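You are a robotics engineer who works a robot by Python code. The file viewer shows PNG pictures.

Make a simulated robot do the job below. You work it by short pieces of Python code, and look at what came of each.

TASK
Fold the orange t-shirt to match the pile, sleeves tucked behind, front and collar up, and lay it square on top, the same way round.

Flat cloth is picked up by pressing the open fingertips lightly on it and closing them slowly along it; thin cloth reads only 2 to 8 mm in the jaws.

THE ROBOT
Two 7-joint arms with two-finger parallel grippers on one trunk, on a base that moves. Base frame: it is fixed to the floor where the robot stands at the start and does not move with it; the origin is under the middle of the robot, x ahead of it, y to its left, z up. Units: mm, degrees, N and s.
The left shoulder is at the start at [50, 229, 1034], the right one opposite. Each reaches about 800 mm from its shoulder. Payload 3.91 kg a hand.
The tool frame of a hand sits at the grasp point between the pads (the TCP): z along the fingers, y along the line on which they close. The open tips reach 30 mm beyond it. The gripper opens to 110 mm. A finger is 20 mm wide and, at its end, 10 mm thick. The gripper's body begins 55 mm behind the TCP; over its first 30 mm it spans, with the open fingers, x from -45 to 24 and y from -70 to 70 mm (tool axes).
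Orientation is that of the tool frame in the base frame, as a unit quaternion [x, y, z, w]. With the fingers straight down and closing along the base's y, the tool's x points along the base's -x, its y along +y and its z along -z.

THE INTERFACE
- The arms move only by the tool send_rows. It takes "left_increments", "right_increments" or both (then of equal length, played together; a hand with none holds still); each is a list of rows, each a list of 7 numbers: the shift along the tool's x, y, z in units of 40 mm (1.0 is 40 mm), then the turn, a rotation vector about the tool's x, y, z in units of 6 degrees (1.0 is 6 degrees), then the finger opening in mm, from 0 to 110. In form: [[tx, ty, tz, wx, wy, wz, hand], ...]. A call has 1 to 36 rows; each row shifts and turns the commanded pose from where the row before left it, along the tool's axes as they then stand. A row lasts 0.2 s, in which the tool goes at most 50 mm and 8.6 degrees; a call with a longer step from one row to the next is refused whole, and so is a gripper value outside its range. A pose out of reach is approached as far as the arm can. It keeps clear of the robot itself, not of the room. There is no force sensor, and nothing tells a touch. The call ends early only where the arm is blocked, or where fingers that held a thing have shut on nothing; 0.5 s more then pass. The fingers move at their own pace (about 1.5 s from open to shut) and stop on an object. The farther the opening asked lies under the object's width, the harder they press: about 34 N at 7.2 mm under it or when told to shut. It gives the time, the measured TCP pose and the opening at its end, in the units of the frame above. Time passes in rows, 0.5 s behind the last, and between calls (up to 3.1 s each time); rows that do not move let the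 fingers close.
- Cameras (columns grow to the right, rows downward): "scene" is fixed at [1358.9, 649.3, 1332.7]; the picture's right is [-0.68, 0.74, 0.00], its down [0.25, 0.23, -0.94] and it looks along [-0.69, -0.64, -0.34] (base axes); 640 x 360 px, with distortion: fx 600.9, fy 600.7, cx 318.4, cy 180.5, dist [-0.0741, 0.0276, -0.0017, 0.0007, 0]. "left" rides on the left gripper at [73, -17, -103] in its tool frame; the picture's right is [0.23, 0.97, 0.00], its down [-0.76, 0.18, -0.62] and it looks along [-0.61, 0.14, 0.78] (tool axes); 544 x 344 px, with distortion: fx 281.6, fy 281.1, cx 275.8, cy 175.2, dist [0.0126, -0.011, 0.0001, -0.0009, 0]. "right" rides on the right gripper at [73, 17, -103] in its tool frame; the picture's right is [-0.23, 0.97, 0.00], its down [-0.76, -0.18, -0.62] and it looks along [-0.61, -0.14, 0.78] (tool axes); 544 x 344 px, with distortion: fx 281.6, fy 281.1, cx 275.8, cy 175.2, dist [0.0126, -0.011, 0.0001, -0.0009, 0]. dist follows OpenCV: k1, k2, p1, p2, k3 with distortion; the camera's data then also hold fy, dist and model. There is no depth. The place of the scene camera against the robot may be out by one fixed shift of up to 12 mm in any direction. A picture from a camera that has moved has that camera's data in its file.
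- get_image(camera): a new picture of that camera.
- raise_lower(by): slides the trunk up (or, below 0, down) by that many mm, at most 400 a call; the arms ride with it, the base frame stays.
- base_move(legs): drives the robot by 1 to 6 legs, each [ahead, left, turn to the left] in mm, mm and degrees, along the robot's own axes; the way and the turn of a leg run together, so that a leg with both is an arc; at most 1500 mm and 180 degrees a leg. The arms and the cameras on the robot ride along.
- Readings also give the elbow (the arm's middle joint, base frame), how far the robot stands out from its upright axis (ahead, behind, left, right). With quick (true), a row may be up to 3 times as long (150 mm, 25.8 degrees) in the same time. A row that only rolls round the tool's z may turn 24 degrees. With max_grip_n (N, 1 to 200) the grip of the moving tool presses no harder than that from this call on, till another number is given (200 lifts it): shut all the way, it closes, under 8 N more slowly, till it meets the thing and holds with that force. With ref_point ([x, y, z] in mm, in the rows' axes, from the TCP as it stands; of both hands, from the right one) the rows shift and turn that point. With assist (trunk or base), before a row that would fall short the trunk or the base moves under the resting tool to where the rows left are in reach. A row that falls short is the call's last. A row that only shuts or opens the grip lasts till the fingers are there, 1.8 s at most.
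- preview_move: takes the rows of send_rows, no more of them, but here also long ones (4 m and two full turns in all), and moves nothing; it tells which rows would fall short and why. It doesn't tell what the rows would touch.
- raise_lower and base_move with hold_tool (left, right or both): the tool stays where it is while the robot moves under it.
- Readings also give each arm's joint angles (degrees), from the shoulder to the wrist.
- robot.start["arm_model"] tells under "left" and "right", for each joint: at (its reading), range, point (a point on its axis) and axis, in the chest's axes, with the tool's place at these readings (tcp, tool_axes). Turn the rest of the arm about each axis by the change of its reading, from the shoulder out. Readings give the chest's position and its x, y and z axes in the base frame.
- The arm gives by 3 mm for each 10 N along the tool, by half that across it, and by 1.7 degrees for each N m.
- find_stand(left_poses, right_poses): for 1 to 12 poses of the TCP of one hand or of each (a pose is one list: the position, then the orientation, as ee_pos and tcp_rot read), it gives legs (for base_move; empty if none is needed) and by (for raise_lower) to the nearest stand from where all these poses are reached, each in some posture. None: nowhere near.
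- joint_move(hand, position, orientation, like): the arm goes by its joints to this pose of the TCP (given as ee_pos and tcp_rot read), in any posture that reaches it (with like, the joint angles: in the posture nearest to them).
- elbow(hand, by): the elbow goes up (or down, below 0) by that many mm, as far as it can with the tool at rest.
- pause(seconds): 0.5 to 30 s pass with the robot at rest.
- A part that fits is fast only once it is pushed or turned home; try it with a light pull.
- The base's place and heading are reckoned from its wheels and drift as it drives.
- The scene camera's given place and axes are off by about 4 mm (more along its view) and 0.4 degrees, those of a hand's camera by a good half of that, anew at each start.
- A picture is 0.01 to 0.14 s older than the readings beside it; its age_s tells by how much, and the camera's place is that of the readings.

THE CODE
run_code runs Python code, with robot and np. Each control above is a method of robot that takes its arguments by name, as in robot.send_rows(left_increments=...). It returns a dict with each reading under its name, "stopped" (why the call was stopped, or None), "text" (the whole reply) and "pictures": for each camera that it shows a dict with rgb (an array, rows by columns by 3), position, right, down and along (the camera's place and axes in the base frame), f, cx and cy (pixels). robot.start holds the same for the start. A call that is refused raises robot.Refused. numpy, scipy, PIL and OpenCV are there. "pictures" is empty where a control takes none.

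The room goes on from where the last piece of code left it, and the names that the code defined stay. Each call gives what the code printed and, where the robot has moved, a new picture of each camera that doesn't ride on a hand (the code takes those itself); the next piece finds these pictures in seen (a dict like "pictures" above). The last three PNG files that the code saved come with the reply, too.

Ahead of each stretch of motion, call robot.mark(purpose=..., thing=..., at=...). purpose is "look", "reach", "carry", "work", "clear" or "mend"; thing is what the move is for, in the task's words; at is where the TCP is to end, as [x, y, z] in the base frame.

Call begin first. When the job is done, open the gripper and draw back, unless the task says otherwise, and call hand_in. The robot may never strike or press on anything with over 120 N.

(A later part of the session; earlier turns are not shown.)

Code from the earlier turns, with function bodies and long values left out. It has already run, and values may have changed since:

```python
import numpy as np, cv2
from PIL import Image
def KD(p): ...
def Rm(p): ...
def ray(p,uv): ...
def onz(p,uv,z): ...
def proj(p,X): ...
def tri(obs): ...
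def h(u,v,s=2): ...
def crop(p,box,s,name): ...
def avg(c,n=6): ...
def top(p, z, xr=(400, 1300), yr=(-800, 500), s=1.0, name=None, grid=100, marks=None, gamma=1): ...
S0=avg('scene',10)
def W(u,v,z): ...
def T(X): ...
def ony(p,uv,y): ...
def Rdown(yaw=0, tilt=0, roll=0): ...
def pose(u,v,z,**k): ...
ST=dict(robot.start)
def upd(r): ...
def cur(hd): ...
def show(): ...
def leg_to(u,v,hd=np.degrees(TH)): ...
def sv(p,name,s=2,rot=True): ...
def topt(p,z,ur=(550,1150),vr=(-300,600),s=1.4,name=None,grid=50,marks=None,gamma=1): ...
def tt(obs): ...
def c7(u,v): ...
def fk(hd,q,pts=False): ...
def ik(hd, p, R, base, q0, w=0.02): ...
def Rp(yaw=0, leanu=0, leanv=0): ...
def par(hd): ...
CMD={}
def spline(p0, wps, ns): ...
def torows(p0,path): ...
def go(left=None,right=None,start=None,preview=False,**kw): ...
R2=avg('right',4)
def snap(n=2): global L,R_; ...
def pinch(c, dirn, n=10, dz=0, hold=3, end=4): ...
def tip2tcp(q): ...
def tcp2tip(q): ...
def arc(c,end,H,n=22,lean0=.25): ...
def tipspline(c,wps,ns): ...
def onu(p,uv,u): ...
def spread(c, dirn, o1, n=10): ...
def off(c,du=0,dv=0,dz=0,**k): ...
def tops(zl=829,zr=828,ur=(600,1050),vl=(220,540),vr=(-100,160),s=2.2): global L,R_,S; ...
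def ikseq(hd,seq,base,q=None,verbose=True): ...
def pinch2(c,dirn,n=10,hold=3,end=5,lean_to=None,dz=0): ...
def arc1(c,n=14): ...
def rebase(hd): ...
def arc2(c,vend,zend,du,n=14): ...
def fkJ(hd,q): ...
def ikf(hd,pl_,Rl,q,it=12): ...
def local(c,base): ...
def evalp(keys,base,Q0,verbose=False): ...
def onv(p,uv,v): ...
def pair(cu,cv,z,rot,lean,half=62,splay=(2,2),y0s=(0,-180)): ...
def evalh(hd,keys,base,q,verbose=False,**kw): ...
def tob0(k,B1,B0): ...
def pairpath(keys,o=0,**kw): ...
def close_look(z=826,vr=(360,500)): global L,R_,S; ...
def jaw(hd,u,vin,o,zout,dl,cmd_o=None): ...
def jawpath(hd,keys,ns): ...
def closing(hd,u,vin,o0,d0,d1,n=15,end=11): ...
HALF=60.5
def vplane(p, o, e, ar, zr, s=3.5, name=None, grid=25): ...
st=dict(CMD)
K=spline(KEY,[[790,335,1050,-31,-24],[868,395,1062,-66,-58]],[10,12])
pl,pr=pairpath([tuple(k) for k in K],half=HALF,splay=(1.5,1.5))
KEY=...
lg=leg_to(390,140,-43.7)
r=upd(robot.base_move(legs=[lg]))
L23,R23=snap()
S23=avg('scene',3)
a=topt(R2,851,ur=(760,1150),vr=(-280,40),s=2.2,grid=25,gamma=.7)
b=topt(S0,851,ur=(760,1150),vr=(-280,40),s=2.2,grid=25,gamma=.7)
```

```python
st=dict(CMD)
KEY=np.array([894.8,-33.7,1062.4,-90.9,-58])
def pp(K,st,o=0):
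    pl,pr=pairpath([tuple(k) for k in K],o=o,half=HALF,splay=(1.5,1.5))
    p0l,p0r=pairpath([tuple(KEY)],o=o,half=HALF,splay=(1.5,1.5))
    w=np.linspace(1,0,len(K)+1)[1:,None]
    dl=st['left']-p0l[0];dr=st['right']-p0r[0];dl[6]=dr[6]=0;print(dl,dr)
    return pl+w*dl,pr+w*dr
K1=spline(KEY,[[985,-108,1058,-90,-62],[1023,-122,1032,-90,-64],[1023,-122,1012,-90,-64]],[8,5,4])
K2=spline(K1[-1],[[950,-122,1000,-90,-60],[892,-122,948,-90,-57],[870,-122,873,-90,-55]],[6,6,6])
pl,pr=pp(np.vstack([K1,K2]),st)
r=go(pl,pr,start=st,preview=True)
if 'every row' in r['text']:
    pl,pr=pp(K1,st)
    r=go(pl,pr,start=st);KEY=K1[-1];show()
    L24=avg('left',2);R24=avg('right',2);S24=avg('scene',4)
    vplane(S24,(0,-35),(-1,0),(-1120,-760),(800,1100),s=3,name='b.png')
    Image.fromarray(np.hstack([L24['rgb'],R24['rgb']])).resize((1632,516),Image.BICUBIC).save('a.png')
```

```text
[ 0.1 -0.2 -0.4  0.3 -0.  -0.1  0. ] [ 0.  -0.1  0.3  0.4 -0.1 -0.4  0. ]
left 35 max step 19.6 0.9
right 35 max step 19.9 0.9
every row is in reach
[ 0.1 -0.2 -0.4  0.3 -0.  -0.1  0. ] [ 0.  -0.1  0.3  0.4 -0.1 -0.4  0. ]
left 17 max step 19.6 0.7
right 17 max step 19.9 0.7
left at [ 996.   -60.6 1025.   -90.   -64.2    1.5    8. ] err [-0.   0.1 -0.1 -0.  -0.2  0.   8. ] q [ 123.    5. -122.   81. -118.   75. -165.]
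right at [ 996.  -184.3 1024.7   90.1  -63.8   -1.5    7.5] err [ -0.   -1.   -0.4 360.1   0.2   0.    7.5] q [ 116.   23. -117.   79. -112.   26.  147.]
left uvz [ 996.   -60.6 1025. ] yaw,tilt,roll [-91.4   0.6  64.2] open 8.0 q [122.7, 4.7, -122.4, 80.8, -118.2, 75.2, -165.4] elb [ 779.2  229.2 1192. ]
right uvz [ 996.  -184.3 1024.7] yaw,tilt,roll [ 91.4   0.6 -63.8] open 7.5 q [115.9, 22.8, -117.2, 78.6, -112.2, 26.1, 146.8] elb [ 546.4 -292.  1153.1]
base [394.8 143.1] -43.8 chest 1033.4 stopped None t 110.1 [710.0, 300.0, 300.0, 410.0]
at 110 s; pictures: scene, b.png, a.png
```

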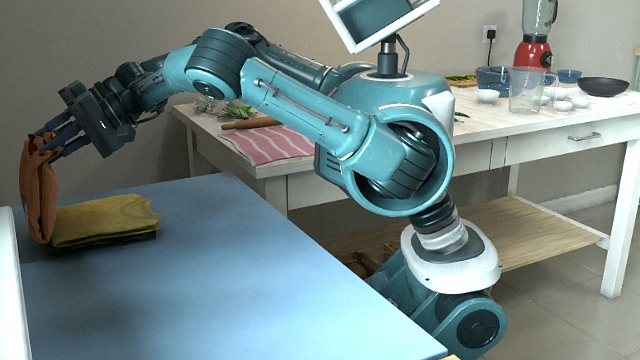

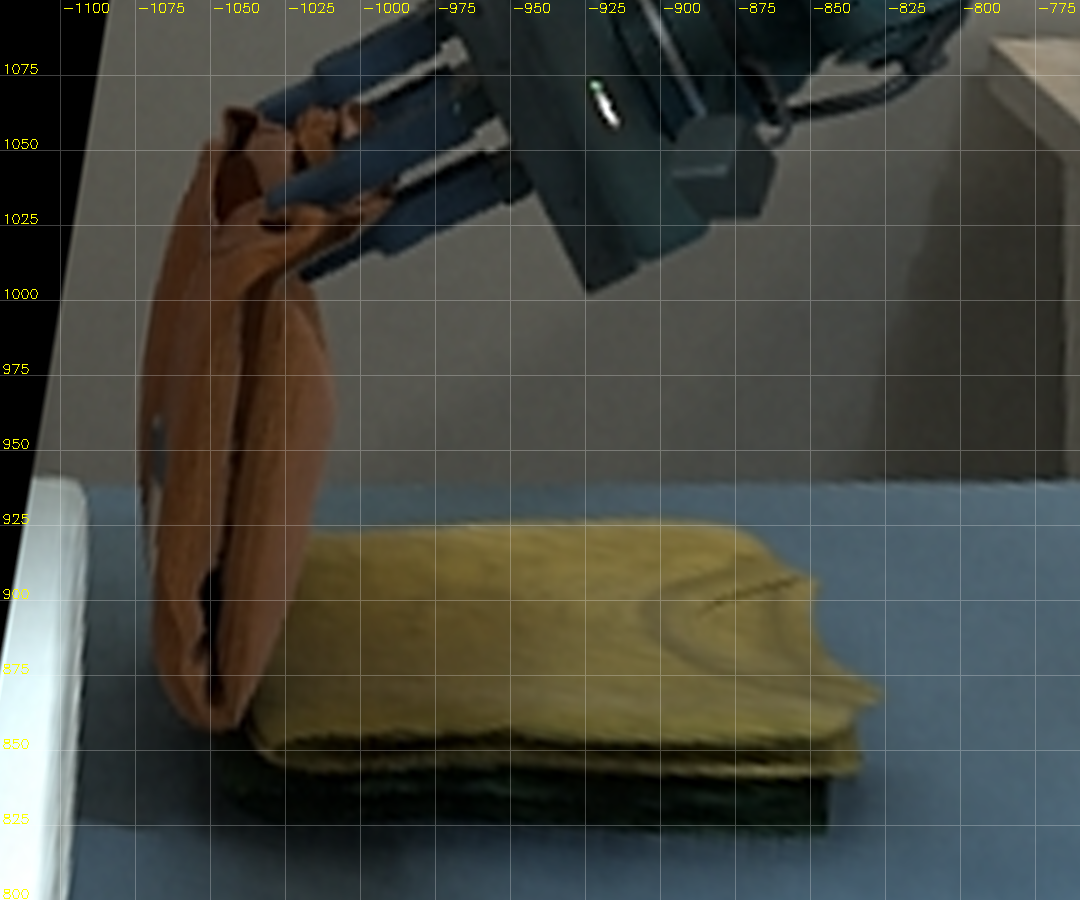

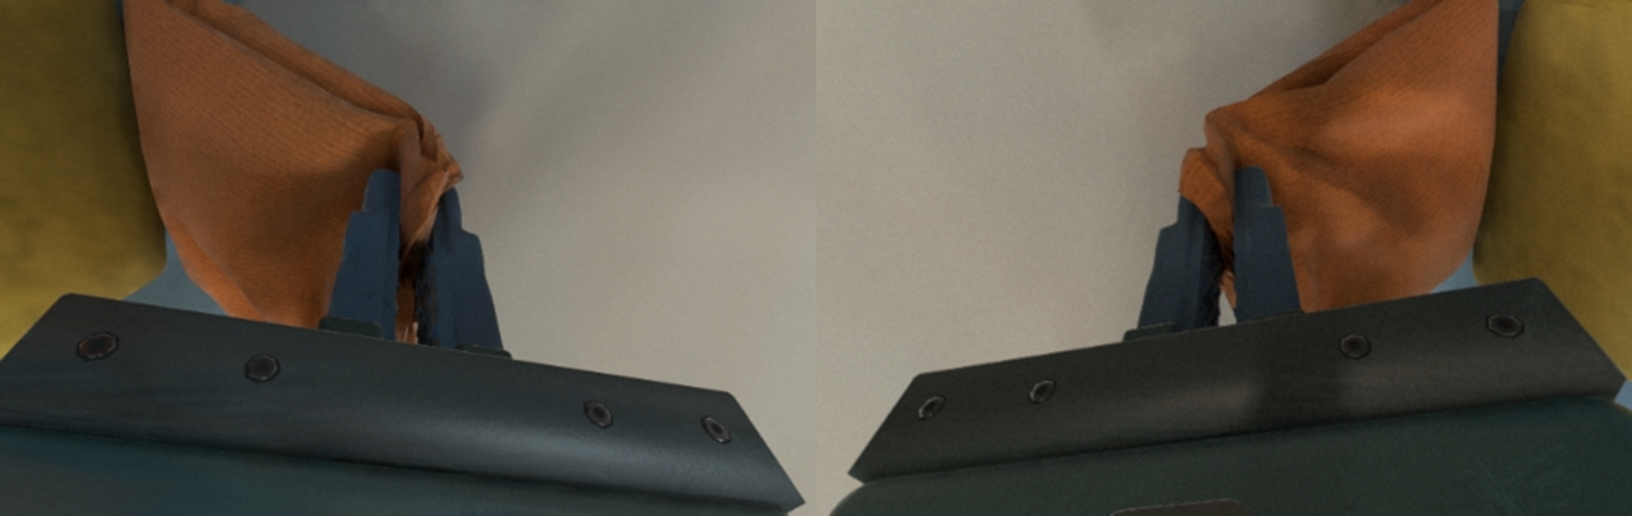

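```python
st=dict(CMD)
K=spline(KEY,[[1003,-122,1006,-90,-63],[958,-122,988,-90,-61],[915,-122,952,-90,-58],[893,-122,918,-90,-56]],[3,4,4,4])
pl,pr=pp(K,st)
r=go(pl,pr,start=st);KEY=K[-1];show()
def side():
    global L,R_,S
    L=avg('left',2);R_=avg('right',2);S=avg('scene',5)
    im=vplane(S,(0,-35),(-1,0),(-1100,-740),(800,1020),s=3.6);Image.fromarray((255*(im/255.)**.7).astype(np.uint8)).save('b.png')
    Image.fromarray((255*(np.hstack([L['rgb'],R_['rgb']])/255.)**.7).astype(np.uint8)).resize((1632,516),Image.BICUBIC).save('a.png')
side()
```

```text
[0. 0. 0. 0. 0. 0. 0.] [0. 0. 0. 0. 0. 0. 0.]
left 15 max step 14.6 0.8
right 15 max step 14.6 0.8
left at [867.3 -60.7 935.2 -90.3 -56.1   1.2   8. ] err [-0.8  0.   0.4 -0.3 -0.1 -0.3  8. ] q [ 120.   -0. -119.   99. -113.   85. -146.]
right at [ 867.4 -183.7  934.9   90.   -56.2   -1.4    7.5] err [ -0.8  -0.4   0.1 360.   -0.2   0.1   7.5] q [ 105.   44. -107.  111. -132.   43.  156.]
left uvz [867.3 -60.7 935.2] yaw,tilt,roll [-91.2   0.4  56.1] open 8.0 q [120.4, -0.2, -119.2, 99.2, -113.3, 85.3, -146.2] elb [ 772.2  202.1 1182.1]
right uvz [ 867.4 -183.7  934.9] yaw,tilt,roll [ 91.2   0.8 -56.2] open 7.5 q [105.2, 44.0, -107.2, 111.0, -132.1, 42.7, 156.2] elb [ 470.9 -365.7 1089. ]
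base [394.7 143.1] -43.9 chest 1033.3 stopped None t 113.7 [590.0, 300.0, 300.0, 500.0]
at 114 s; pictures: scene, b.png, a.png
```

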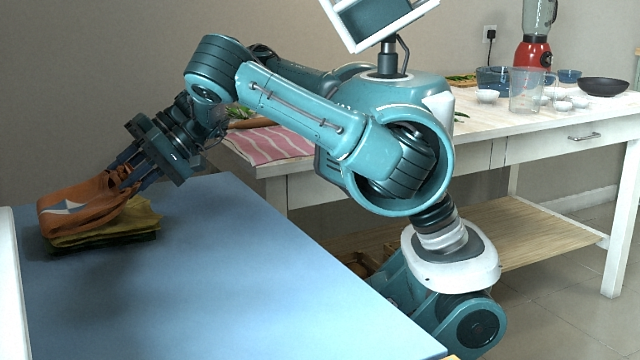

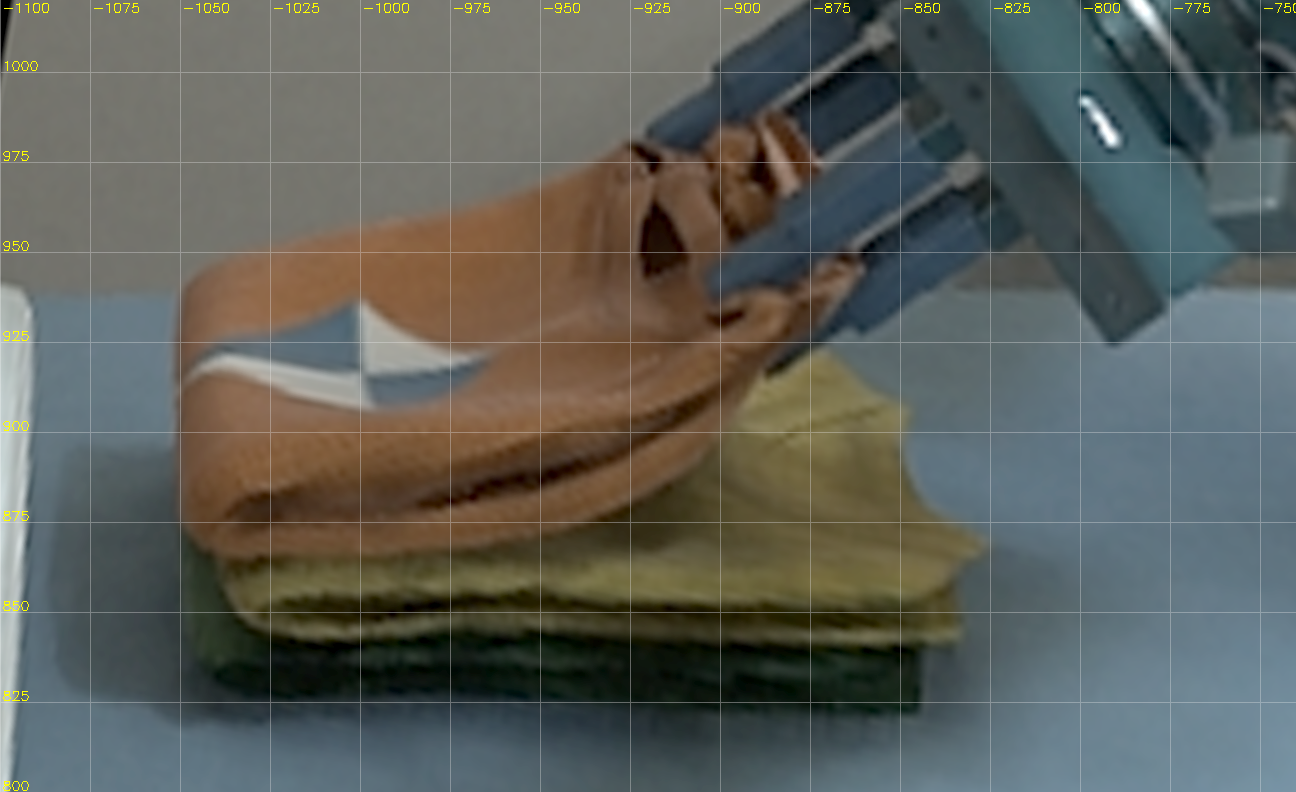

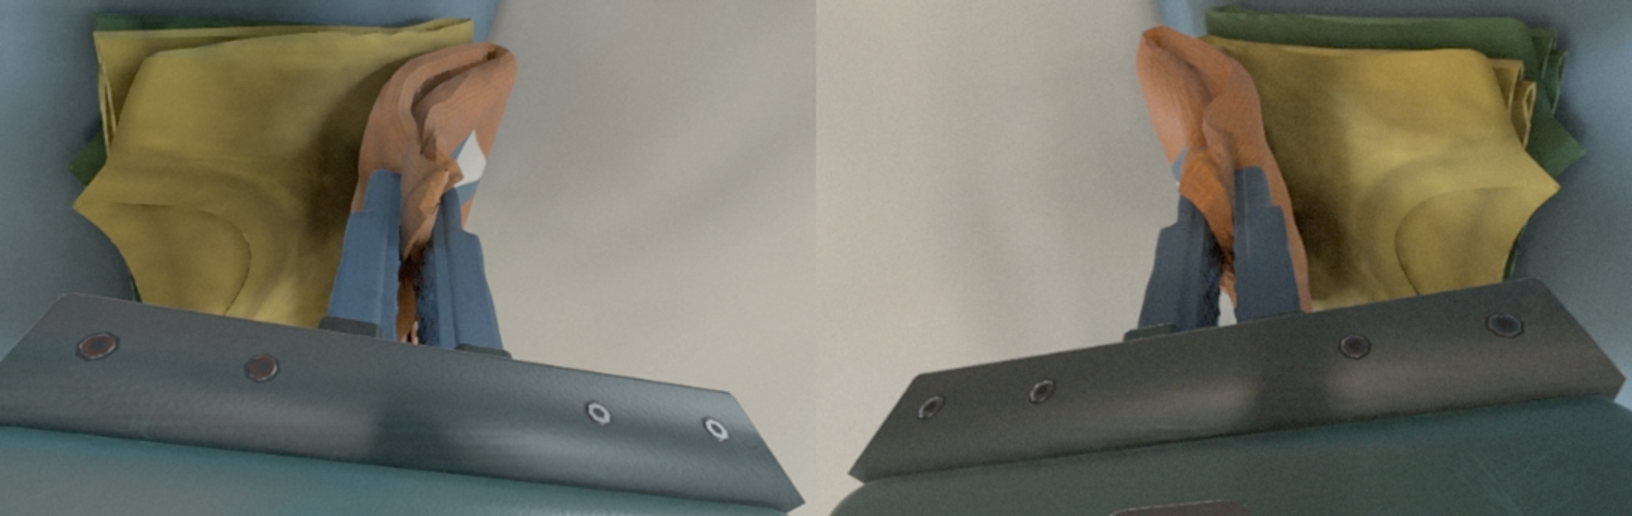

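```python
print(T(L['position']),T(R_['position']))
def g(u,v): return ((u+.5)/1.5-.5,(v+.5)/1.5-.5)
def onu2(p,uv,u): return onu(p,uv,u).round(1)
print('L packet far corner',onu2(L,g(503,47),1040),'pile far corner',onu2(L,g(470,24),1035),'pile near',T(onz(L,g(96,32),841)))
print('R packet far corner',onu2(R_,g(1155-816,33),1040),'pile far corner',onu2(R_,g(1207-816,38),1035),'green',onu2(R_,g(1208-816,12),1040),'pile near',T(onz(R_,g(1520-816,62),841)),T(onz(R_,g(1480-816,52),851)))
print('collar pts',T(onz(L,g(75,207),850)),T(onz(R_,g(1558-816,187),850)))
a=topt(L,852,ur=(780,1120),vr=(-240,10),s=2.6,grid=25,gamma=.7);b=topt(R_,852,ur=(780,1120),vr=(-240,10),s=2.6,grid=25,gamma=.7)
Image.fromarray(np.hstack([a,b])).save('a.png')
topt(S,878,ur=(780,1120),vr=(-280,30),s=2.6,grid=25,gamma=.7,name='b.png')
```

```text
[774.3  15.  977.5] [ 774.5 -259.4  976.7]
L packet far corner [1040.   -34.7  875.9] pile far corner [1035.   -28.9  853.2] pile near [836.  -29.1 841. ]
R packet far corner [1040.  -213.5  864.9] pile far corner [1035.  -201.3  834.1] green [1040.  -213.6  826.3] pile near [ 841.9 -206.7  841. ] [ 848.3 -212.3  851. ]
collar pts [815.7 -72.9 850. ] [ 820.1 -176.8  850. ]
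at 114 s; pictures: a.png, b.png
```

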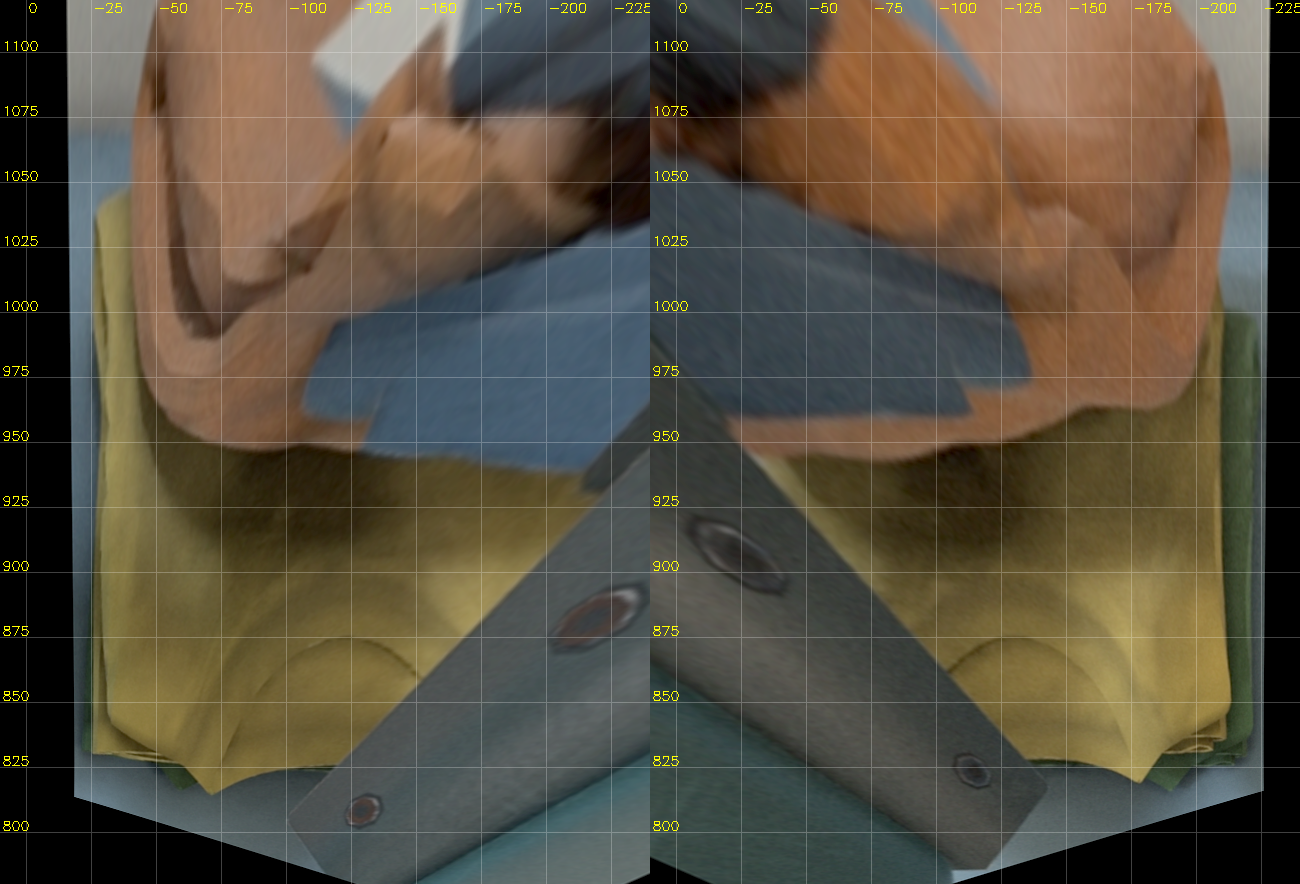

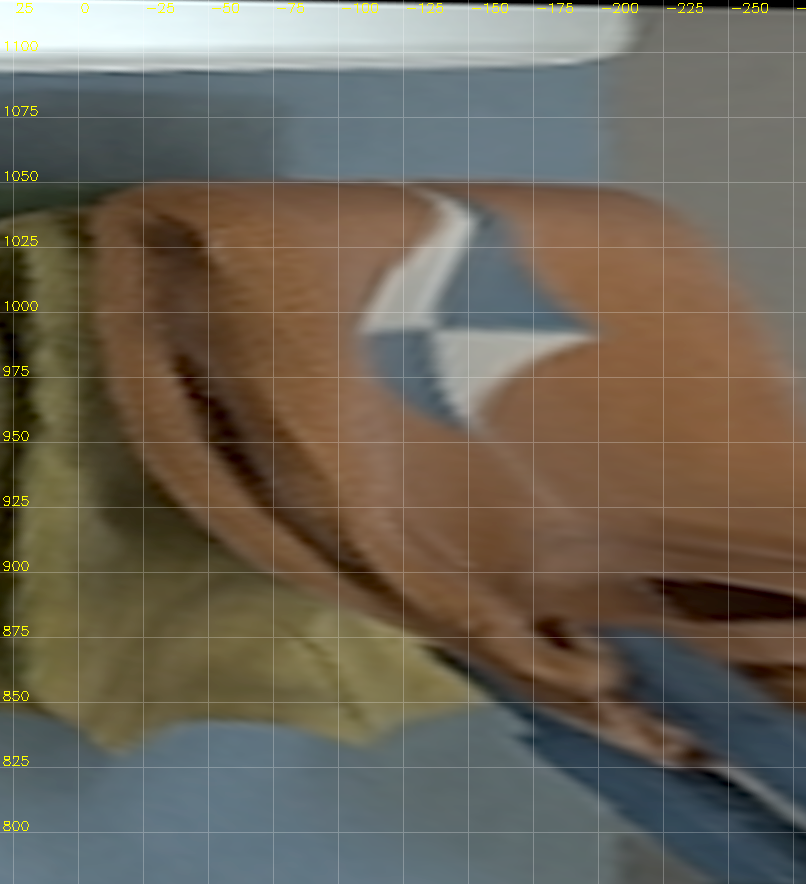

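```python
st=dict(CMD)
K=spline(KEY,[[877,-120,898,-90,-56],[868,-120,877,-90,-56]],[4,4])
pl,pr=pp(K,st)
r=go(pl,pr,start=st);KEY=K[-1];show()
side()
```

```text
[0. 0. 0. 0. 0. 0. 0.] [0. 0. 0. 0. 0. 0. 0.]
left 8 max step 8.5 0.0
right 8 max step 8.5 0.0
left at [842.8 -58.3 894.8 -90.2 -56.2   1.4   8. ] err [-0.4  0.4  1.  -0.2 -0.2 -0.1  8. ] q [ 117.   -4. -121.  102. -116.   87. -139.]
right at [ 842.7 -181.5  893.9   90.1  -56.1   -1.7    7.5] err [ -0.4  -0.3   0.1 360.1  -0.1  -0.2   7.5] q [  90.   49.  -96.  116. -141.   48.  154.]
left uvz [842.8 -58.3 894.8] yaw,tilt,roll [-91.3   0.6  56.2] open 8.0 q [116.9, -3.6, -121.2, 102.0, -115.7, 86.9, -138.7] elb [ 771.3  182.8 1165. ]
right uvz [ 842.7 -181.5  893.9] yaw,tilt,roll [ 91.4   0.9 -56.1] open 7.5 q [89.6, 48.7, -96.1, 116.1, -141.1, 47.7, 154.2] elb [ 455.1 -377.7 1031. ]
base [394.8 143.1] -43.8 chest 1034.3 stopped None t 115.9 [570.0, 300.0, 300.0, 510.0]
at 116 s; pictures: scene, b.png, a.png
```

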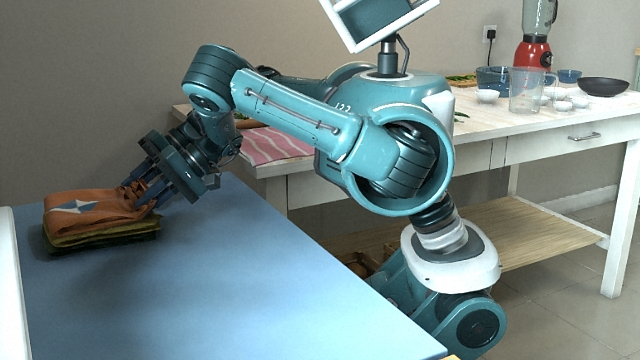

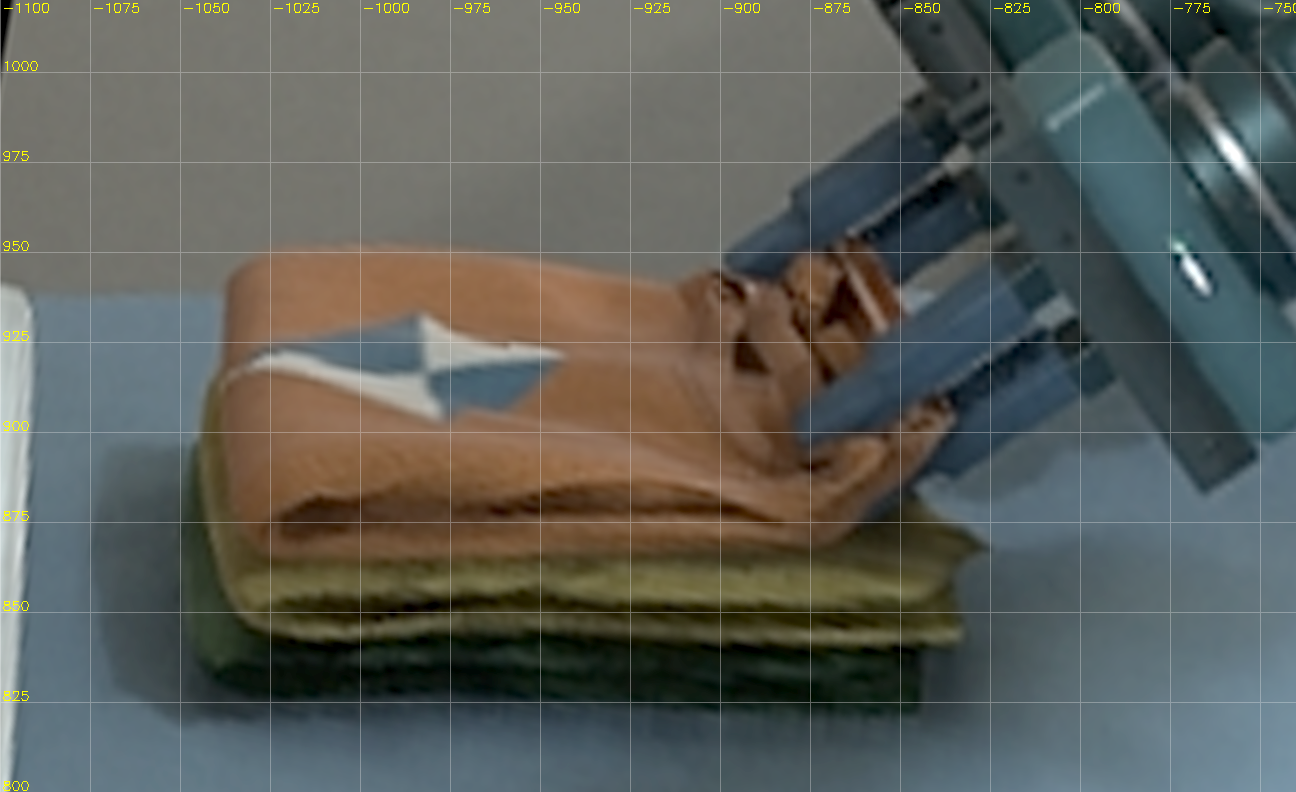

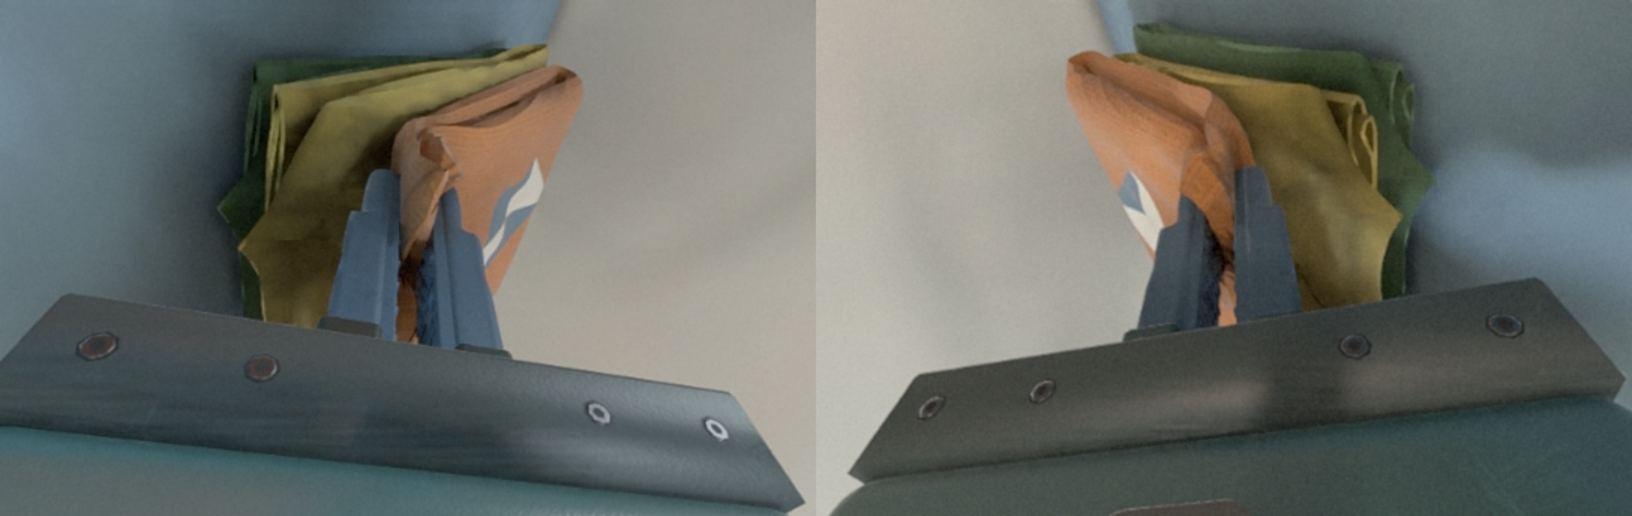

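```python
st=dict(CMD)
K=spline(KEY,[[873,-120,884,-90,-56],[872,-120,884,-90,-56],[808,-120,886,-90,-52],[795,-120,925,-90,-45]],[3,1,7,4])
pl,pr=pp(K,st)
o=np.r_[[14,20,26],np.full(len(K)-3,26)];pl[:,6]=o;pr[:,6]=o
r=go(pl,pr,start=st,preview=True)
if 'every row' in r['text']:
    robot.mark(purpose='clear',thing='folded orange t-shirt on the pile',at=list(W(*pl[-1][:3])))
    r=go(pl,pr,start=st);KEY=K[-1];show()
    side();L25,R25,S25=L,R_,S;crop(S,(20,165,200,275),7,'c.png')
```

```text
[0. 0. 0. 0. 0. 0. 0.] [0. 0. 0. 0. 0. 0. 0.]
left 15 max step 14.7 2.3
right 15 max step 14.7 2.3
every row is in reach
left 15 max step 14.7 2.3
right 15 max step 14.7 2.3
left at [773.3 -59.5 946.5 -90.3 -45.3   1.4  25.8] err [-0.5 -0.8  0.3 -0.3 -0.3 -0.1 -0.2] q [ 122.   -2. -107.  105. -100.   92. -143.]
right at [ 773.5 -181.5  946.2   89.9  -45.1   -1.5   25.5] err [ -0.3  -0.2  -0.  359.9  -0.1  -0.   -0.5] q [ 101.   56.  -93.  126. -115.   60.  144.]
left uvz [773.3 -59.5 946.5] yaw,tilt,roll [-91.2   0.8  45.3] open 25.8 q [121.9, -1.7, -107.4, 105.2, -100.3, 91.5, -142.9] elb [ 762.9  195.4 1191. ]
right uvz [ 773.5 -181.5  946.2] yaw,tilt,roll [ 91.    1.2 -45.1] open 25.5 q [101.1, 55.7, -92.7, 125.7, -115.4, 60.4, 144.2] elb [ 415.9 -387.4 1069.1]
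base [394.7 143.1] -43.9 chest 1033.0 stopped None t 119.3 [510.0, 300.0, 300.0, 540.0]
at 119 s; pictures: scene, b.png, a.png, c.png
```

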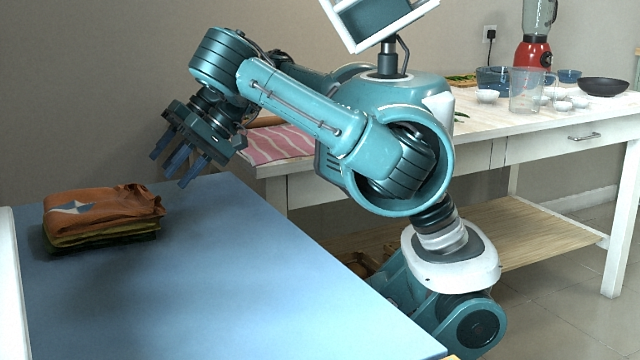

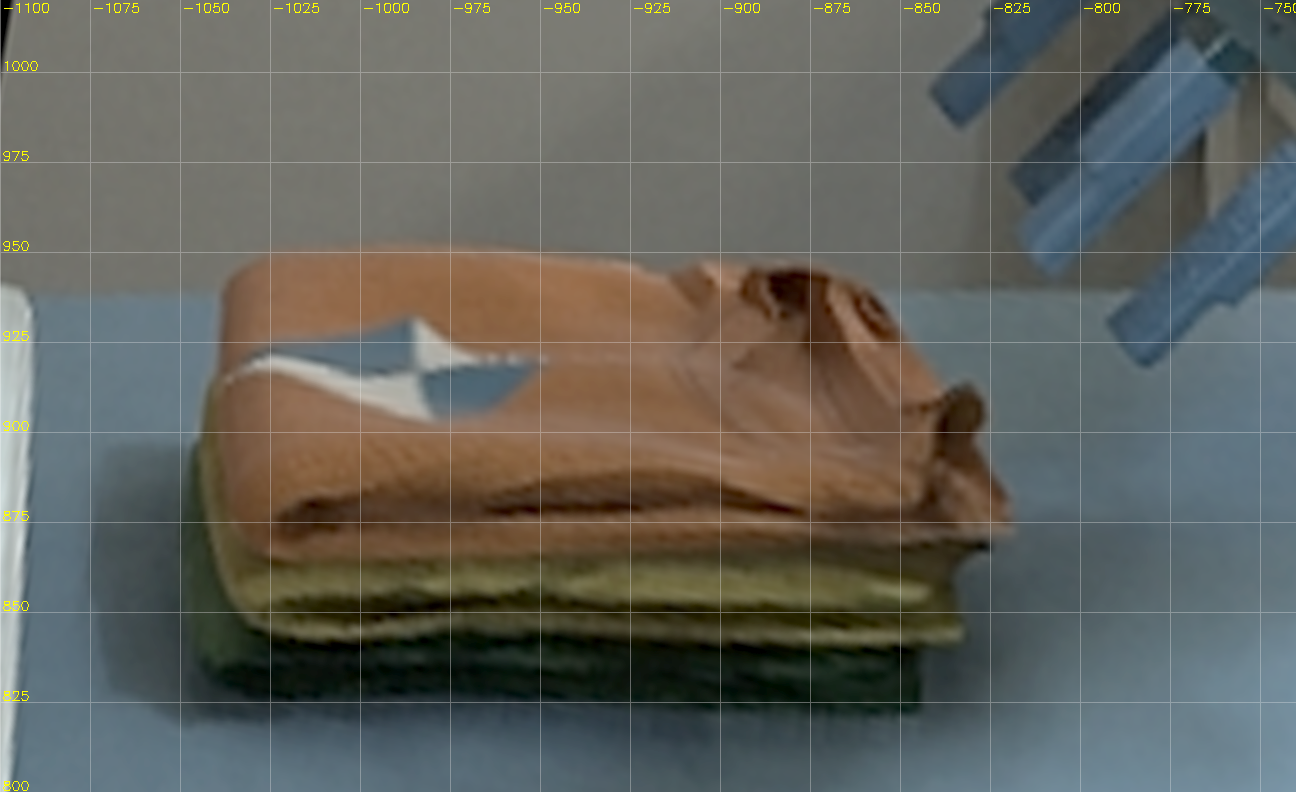

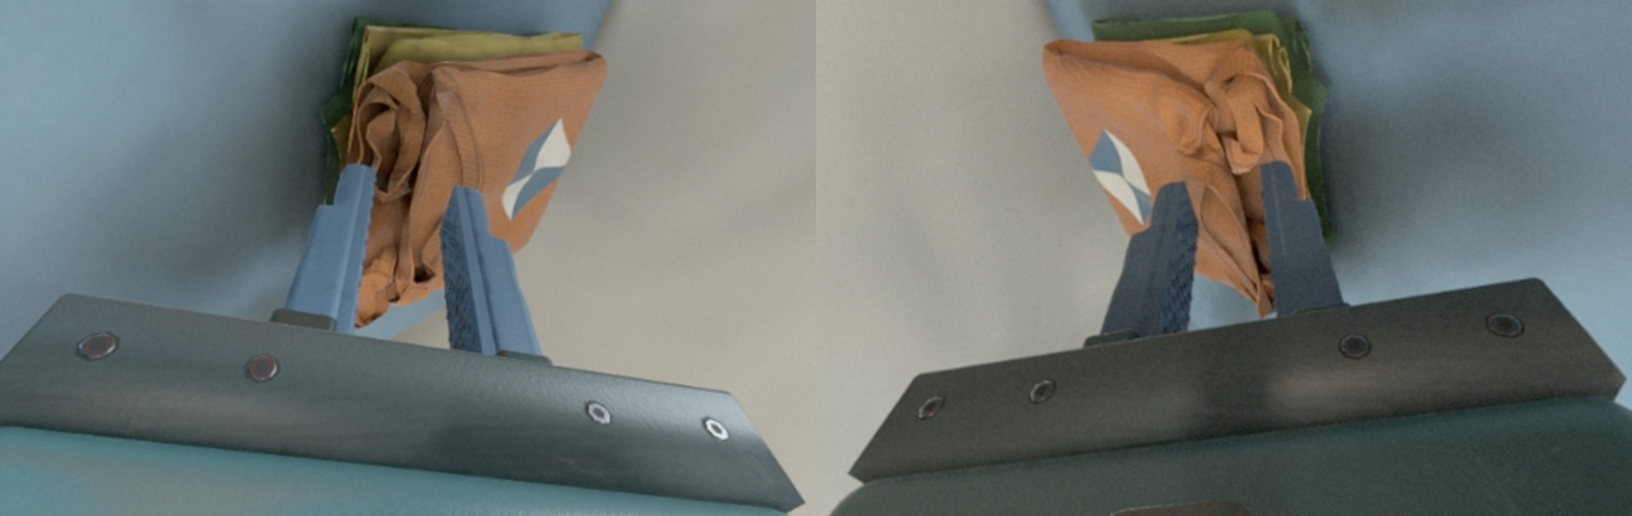

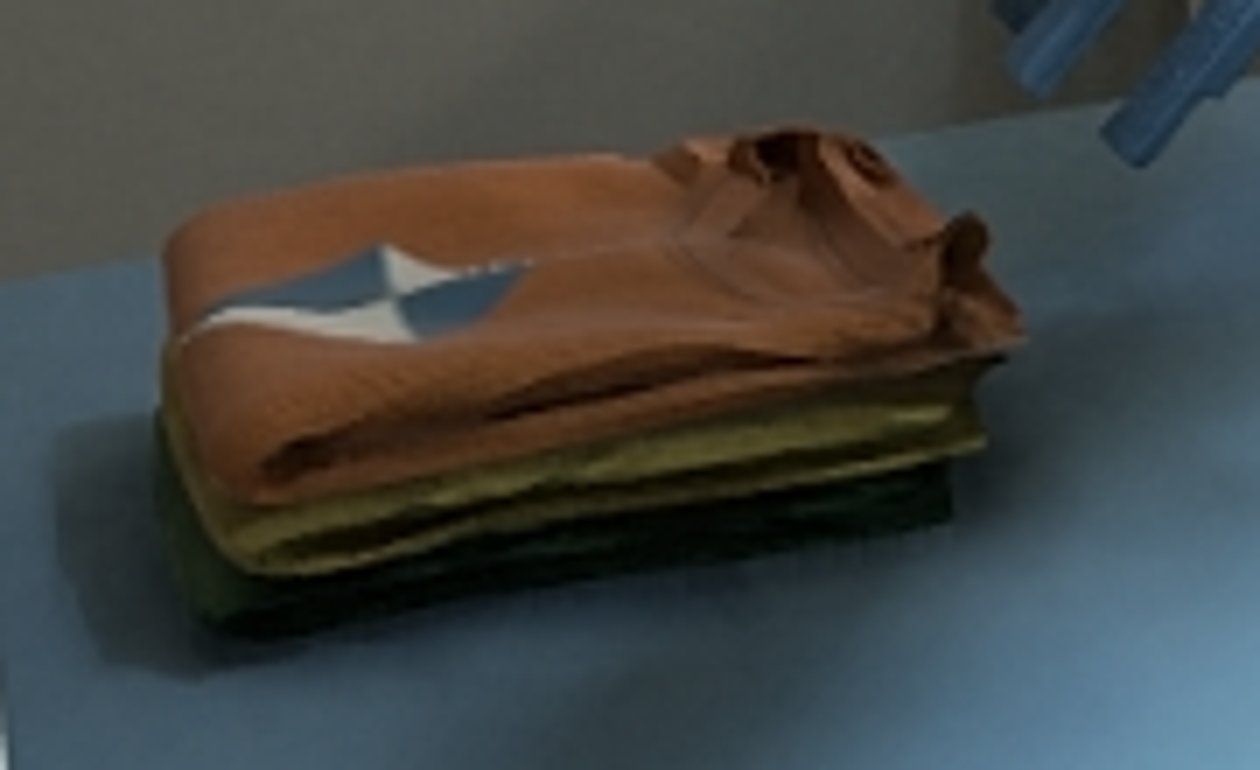

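```python
L25=avg('left',8);R25=avg('right',8)
def gam(a,g=.7): return (255*(np.array(a)/255.)**g).astype(np.uint8)
a=Image.fromarray(gam(L25['rgb'])).crop((190,0,420,230)).resize((1150,1150),Image.BICUBIC).rotate(90);a.save('a.png')
b=Image.fromarray(gam(R25['rgb'])).crop((135,0,365,230)).resize((1150,1150),Image.BICUBIC).rotate(-90);b.save('b.png')
a=topt(L25,873,ur=(780,1080),vr=(-240,0),s=3,grid=25,gamma=.7);b=topt(R25,873,ur=(780,1080),vr=(-240,0),s=3,grid=25,gamma=.7)
Image.fromarray(np.hstack([a,b])).save('c.png')
print(T(L25['position']),T(R25['position']))
```

```text
[ 689.7   16.6 1005.5] [ 690.3 -257.3 1004.8]
at 119 s; pictures: a.png, b.png, c.png
```

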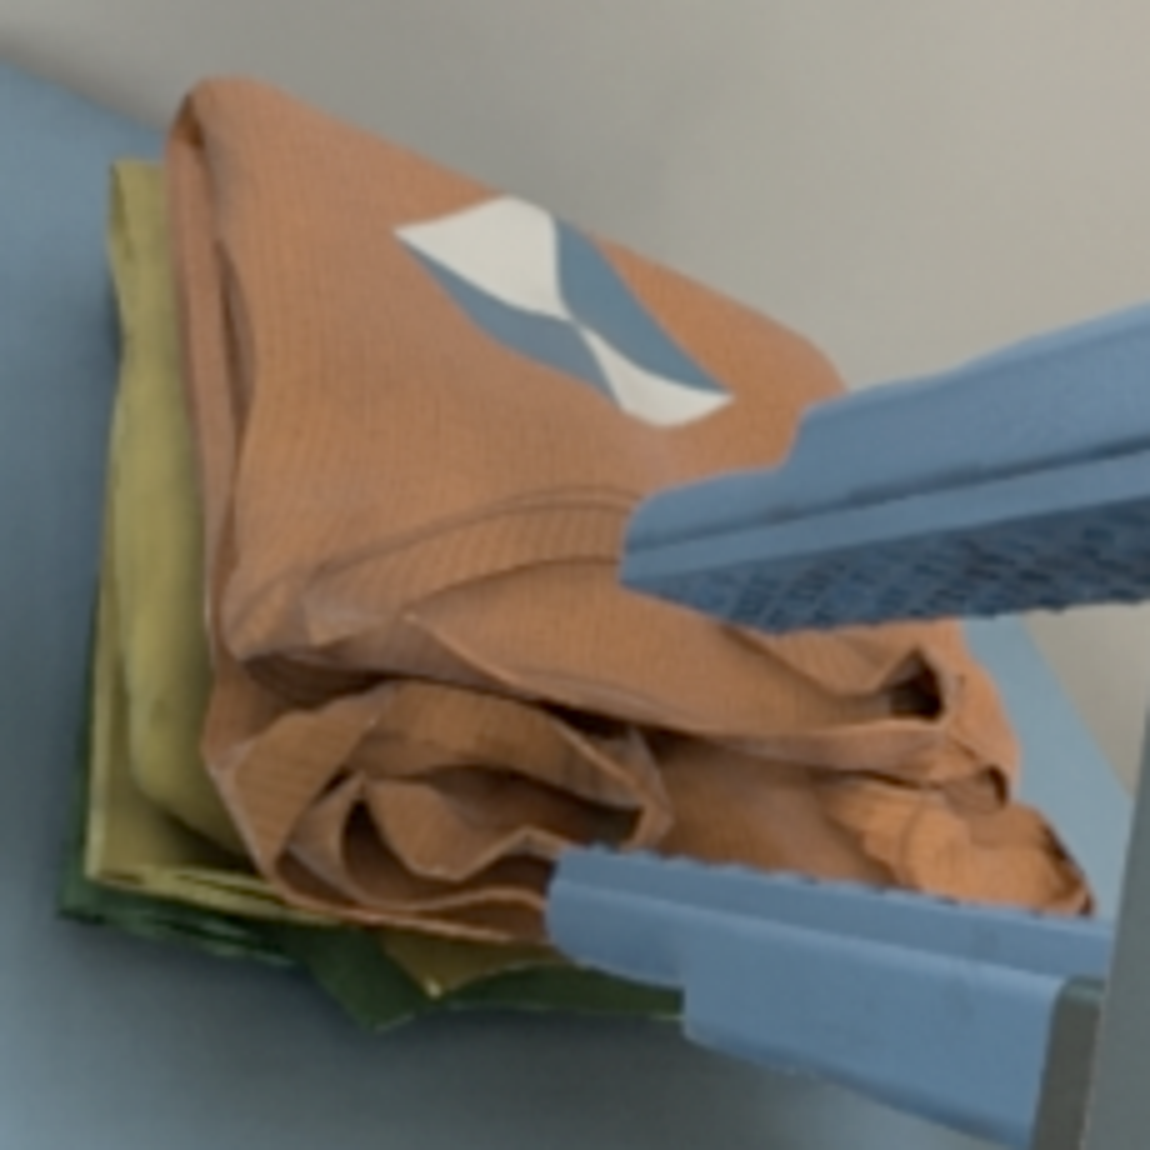

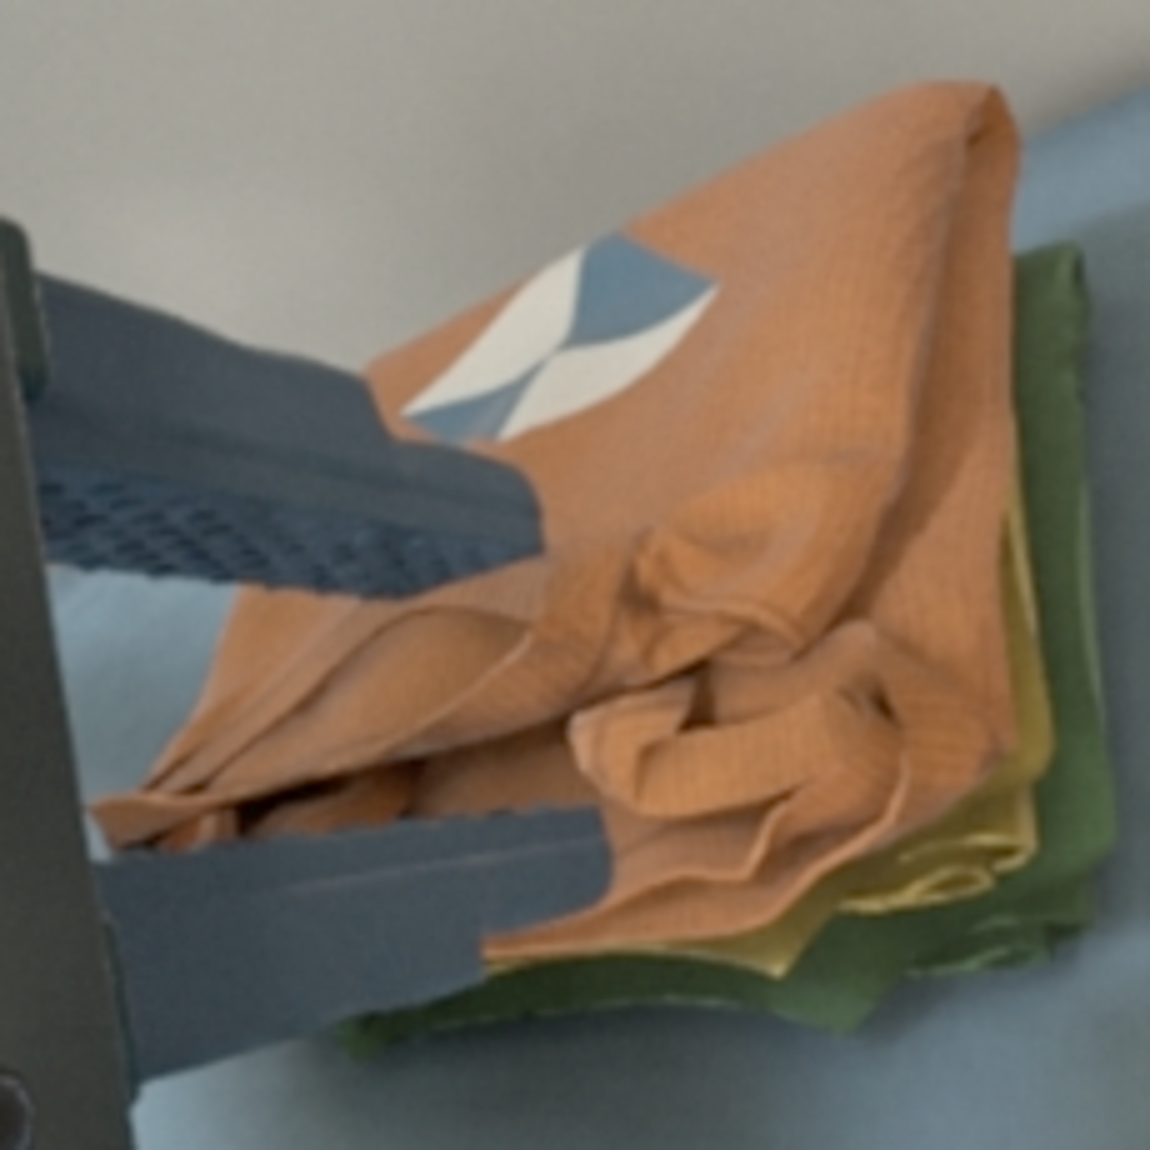

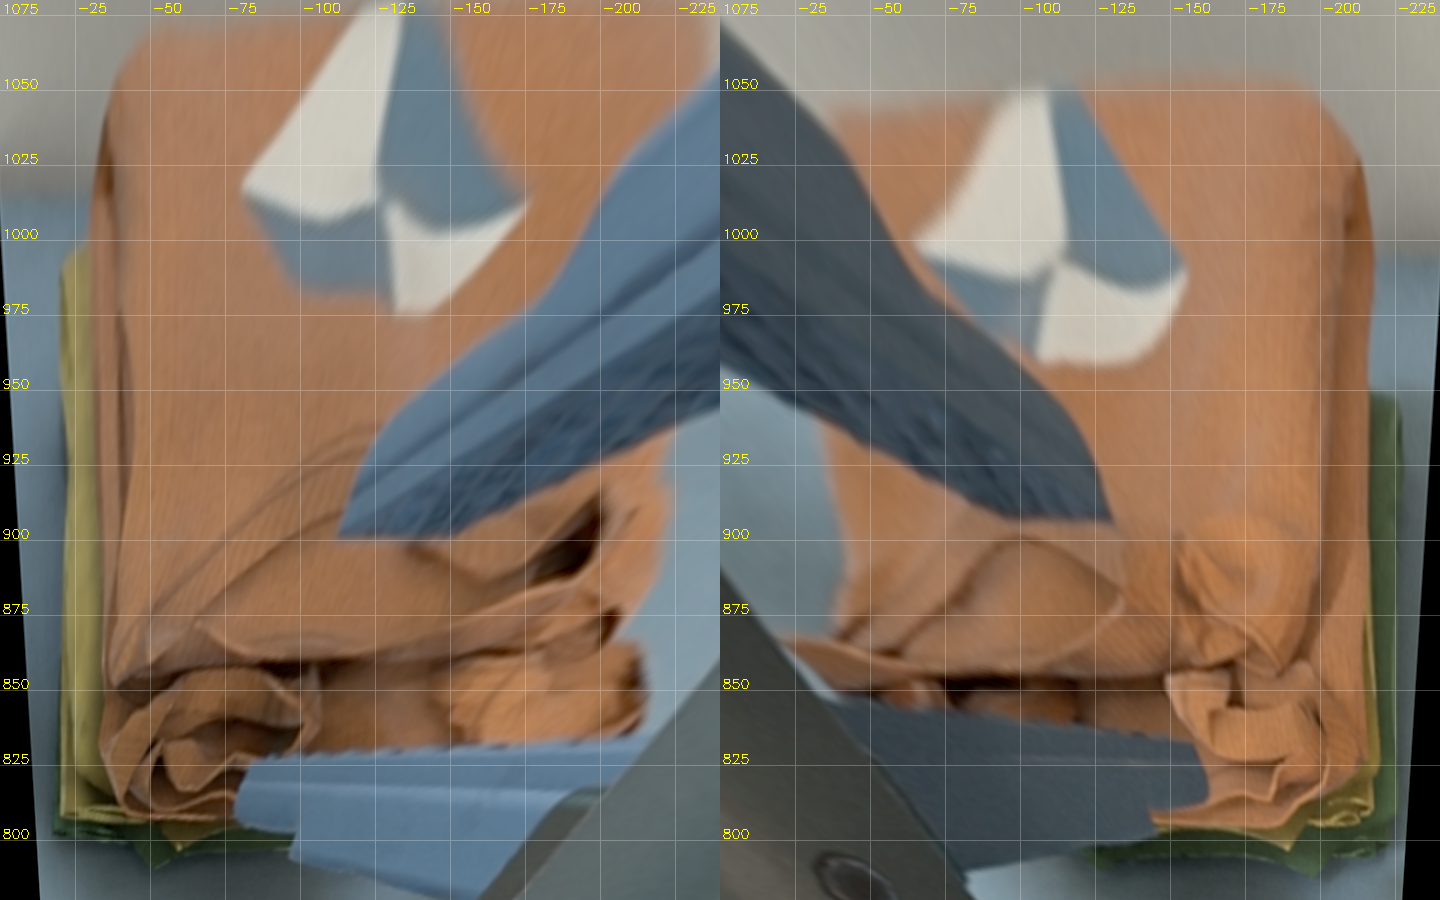

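```python
def A(x,y): return (190+(1149-y+.5)/5-.5,(x+.5)/5-.5)
def B(x,y): return (135+(y+.5)/5-.5,(1149-x+.5)/5-.5)
def C(x,y): return (20+(x+.5)/7-.5,165+(y+.5)/7-.5)
for n,a,b in[('kite centre',(572,320),(555,348)),('kite left',(395,232),(403,413)),('kite right',(733,398),(719,289)),('L collar pt',(410,615),(90,805)),('R collar pt',(920,648),(645,535)),('R shoulder corner',(1005,800),(797,642)),('R hem flap',(825,795),(572,715)),('neck front',(590,556),(430,607)),('far L corner',(200,90),None),('yellow L pt',(435,995),None)]:
    if b: print(n,tt([(L25,A(*a)),(R25,B(*b))]))
for n,a,c in[('L hem corner',(275,890),(1025,340)),('L flap top',(390,685),(965,212)),('L shoulder corner',(240,658),(935,340)),('kite left',(395,232),(415,342)),('kite centre',(572,320),(390,300))]:
    print(n,tt([(L25,A(*a)),(S25,C(*c))]))
def sweep_ik(hd,seq):
    b=ST['robot x, y, heading'];base=(*T([b[0],b[1],0])[:2],b[2],ST['chest position'][2]);q=np.array(ST[hd+'_joint angles'])
    for s in seq:
        q,e,mg,el=ikf(hd,*local(np.array(s,float),base),q,it=25);print(hd,s,q.round(),round(e,1),round(mg),el.round())
for l in(-30,-20,-10,0):
    sweep_ik('left',[(880,-65,900,-90,l,0),(840,-65,875,-90,l,0)])
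sweep_ik('right',[(880,-180,900,-270,0,0),(840,-180,875,-270,0,0),(840,-130,875,-270,0,0),(840,-65,875,-270,0,0)])
```

```text
kite centre (array([ 989. , -116.3,  879.4]), [3.4, 3.4])
kite left (array([988.2, -72.2, 881. ]), [3.8, 3.8])
kite right (array([ 980.9, -159.1,  880.7]), [4.2, 4.2])
L collar pt (array([843.5, -53.2, 892.2]), [1.5, 1.5])
R collar pt (array([ 877.9, -165.5,  891.4]), [3.5, 3.5])
R shoulder corner (array([ 853.9, -188.3,  879.4]), [2.3, 2.3])
R hem flap (array([ 855.7, -147.5,  871.6]), [0.6, 0.6])
neck front (array([ 902.2, -104.7,  874.2]), [1.9, 1.9])
L hem corner (array([816.2, -44. , 867.8]), [1.2, 1.2])
L flap top (array([826.1, -48.5, 902.7]), [6.2, 6.2])
L shoulder corner (array([844.4, -35.7, 878. ]), [0.9, 0.9])
kite left (array([977.8, -68.7, 889.6]), [0.4, 0.4])
kite centre (array([ 979.8, -111.5,  887. ]), [0.1, 0.1])
left (880, -65, 900, -90, -30, 0) [ 115.    6. -110.   88.  -94.   82. -165.] 0.0 7 [334. 242. 125.]
left (840, -65, 875, -90, -30, 0) [ 115.    3. -111.   95.  -94.   81. -156.] 0.0 16 [335. 229. 123.]
left (880, -65, 900, -90, -20, 0) [ 111.    8. -104.   82.  -88.   85. -173.] 0.0 -1 [342. 253. 104.]
left (840, -65, 875, -90, -20, 0) [ 110.    7. -104.   90.  -90.   84. -165.] 0.0 7 [344. 248. 100.]
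left (880, -65, 900, -90, -10, 0) [ 104.    9.  -95.   75.  -86.   91. -181.] 0.0 -9 [350. 258.  74.]
left (840, -65, 875, -90, -10, 0) [ 102.    9.  -94.   83.  -88.   90. -172.] 0.0 0 [353. 259.  61.]
left (880, -65, 900, -90, 0, 0) [  98.    8.  -87.   66.  -84.   97. -187.] 0.0 -15 [356. 253.  46.]
left (840, -65, 875, -90, 0, 0) [  95.    9.  -85.   76.  -87.   96. -179.] 0.0 -7 [358. 260.  27.]
right (880, -180, 900, -270, 0, 0) [103.  15. -98.  60. -77.  93. 110.] 0.0 22 [ 347. -291.   67.]
right (840, -180, 875, -270, 0, 0) [103.  23. -99.  76. -78.  89. 117.] 0.0 26 [ 336. -334.   61.]
right (840, -130, 875, -270, 0, 0) [103.  19. -98.  78. -77.  89. 124.] 0.0 26 [ 343. -311.   64.]
right (840, -65, 875, -270, 0, 0) [103.  12. -97.  78. -77.  88. 131.] 0.0 27 [ 350. -273.   67.]
at 119 s; pictures: none, as the robot has not moved
```

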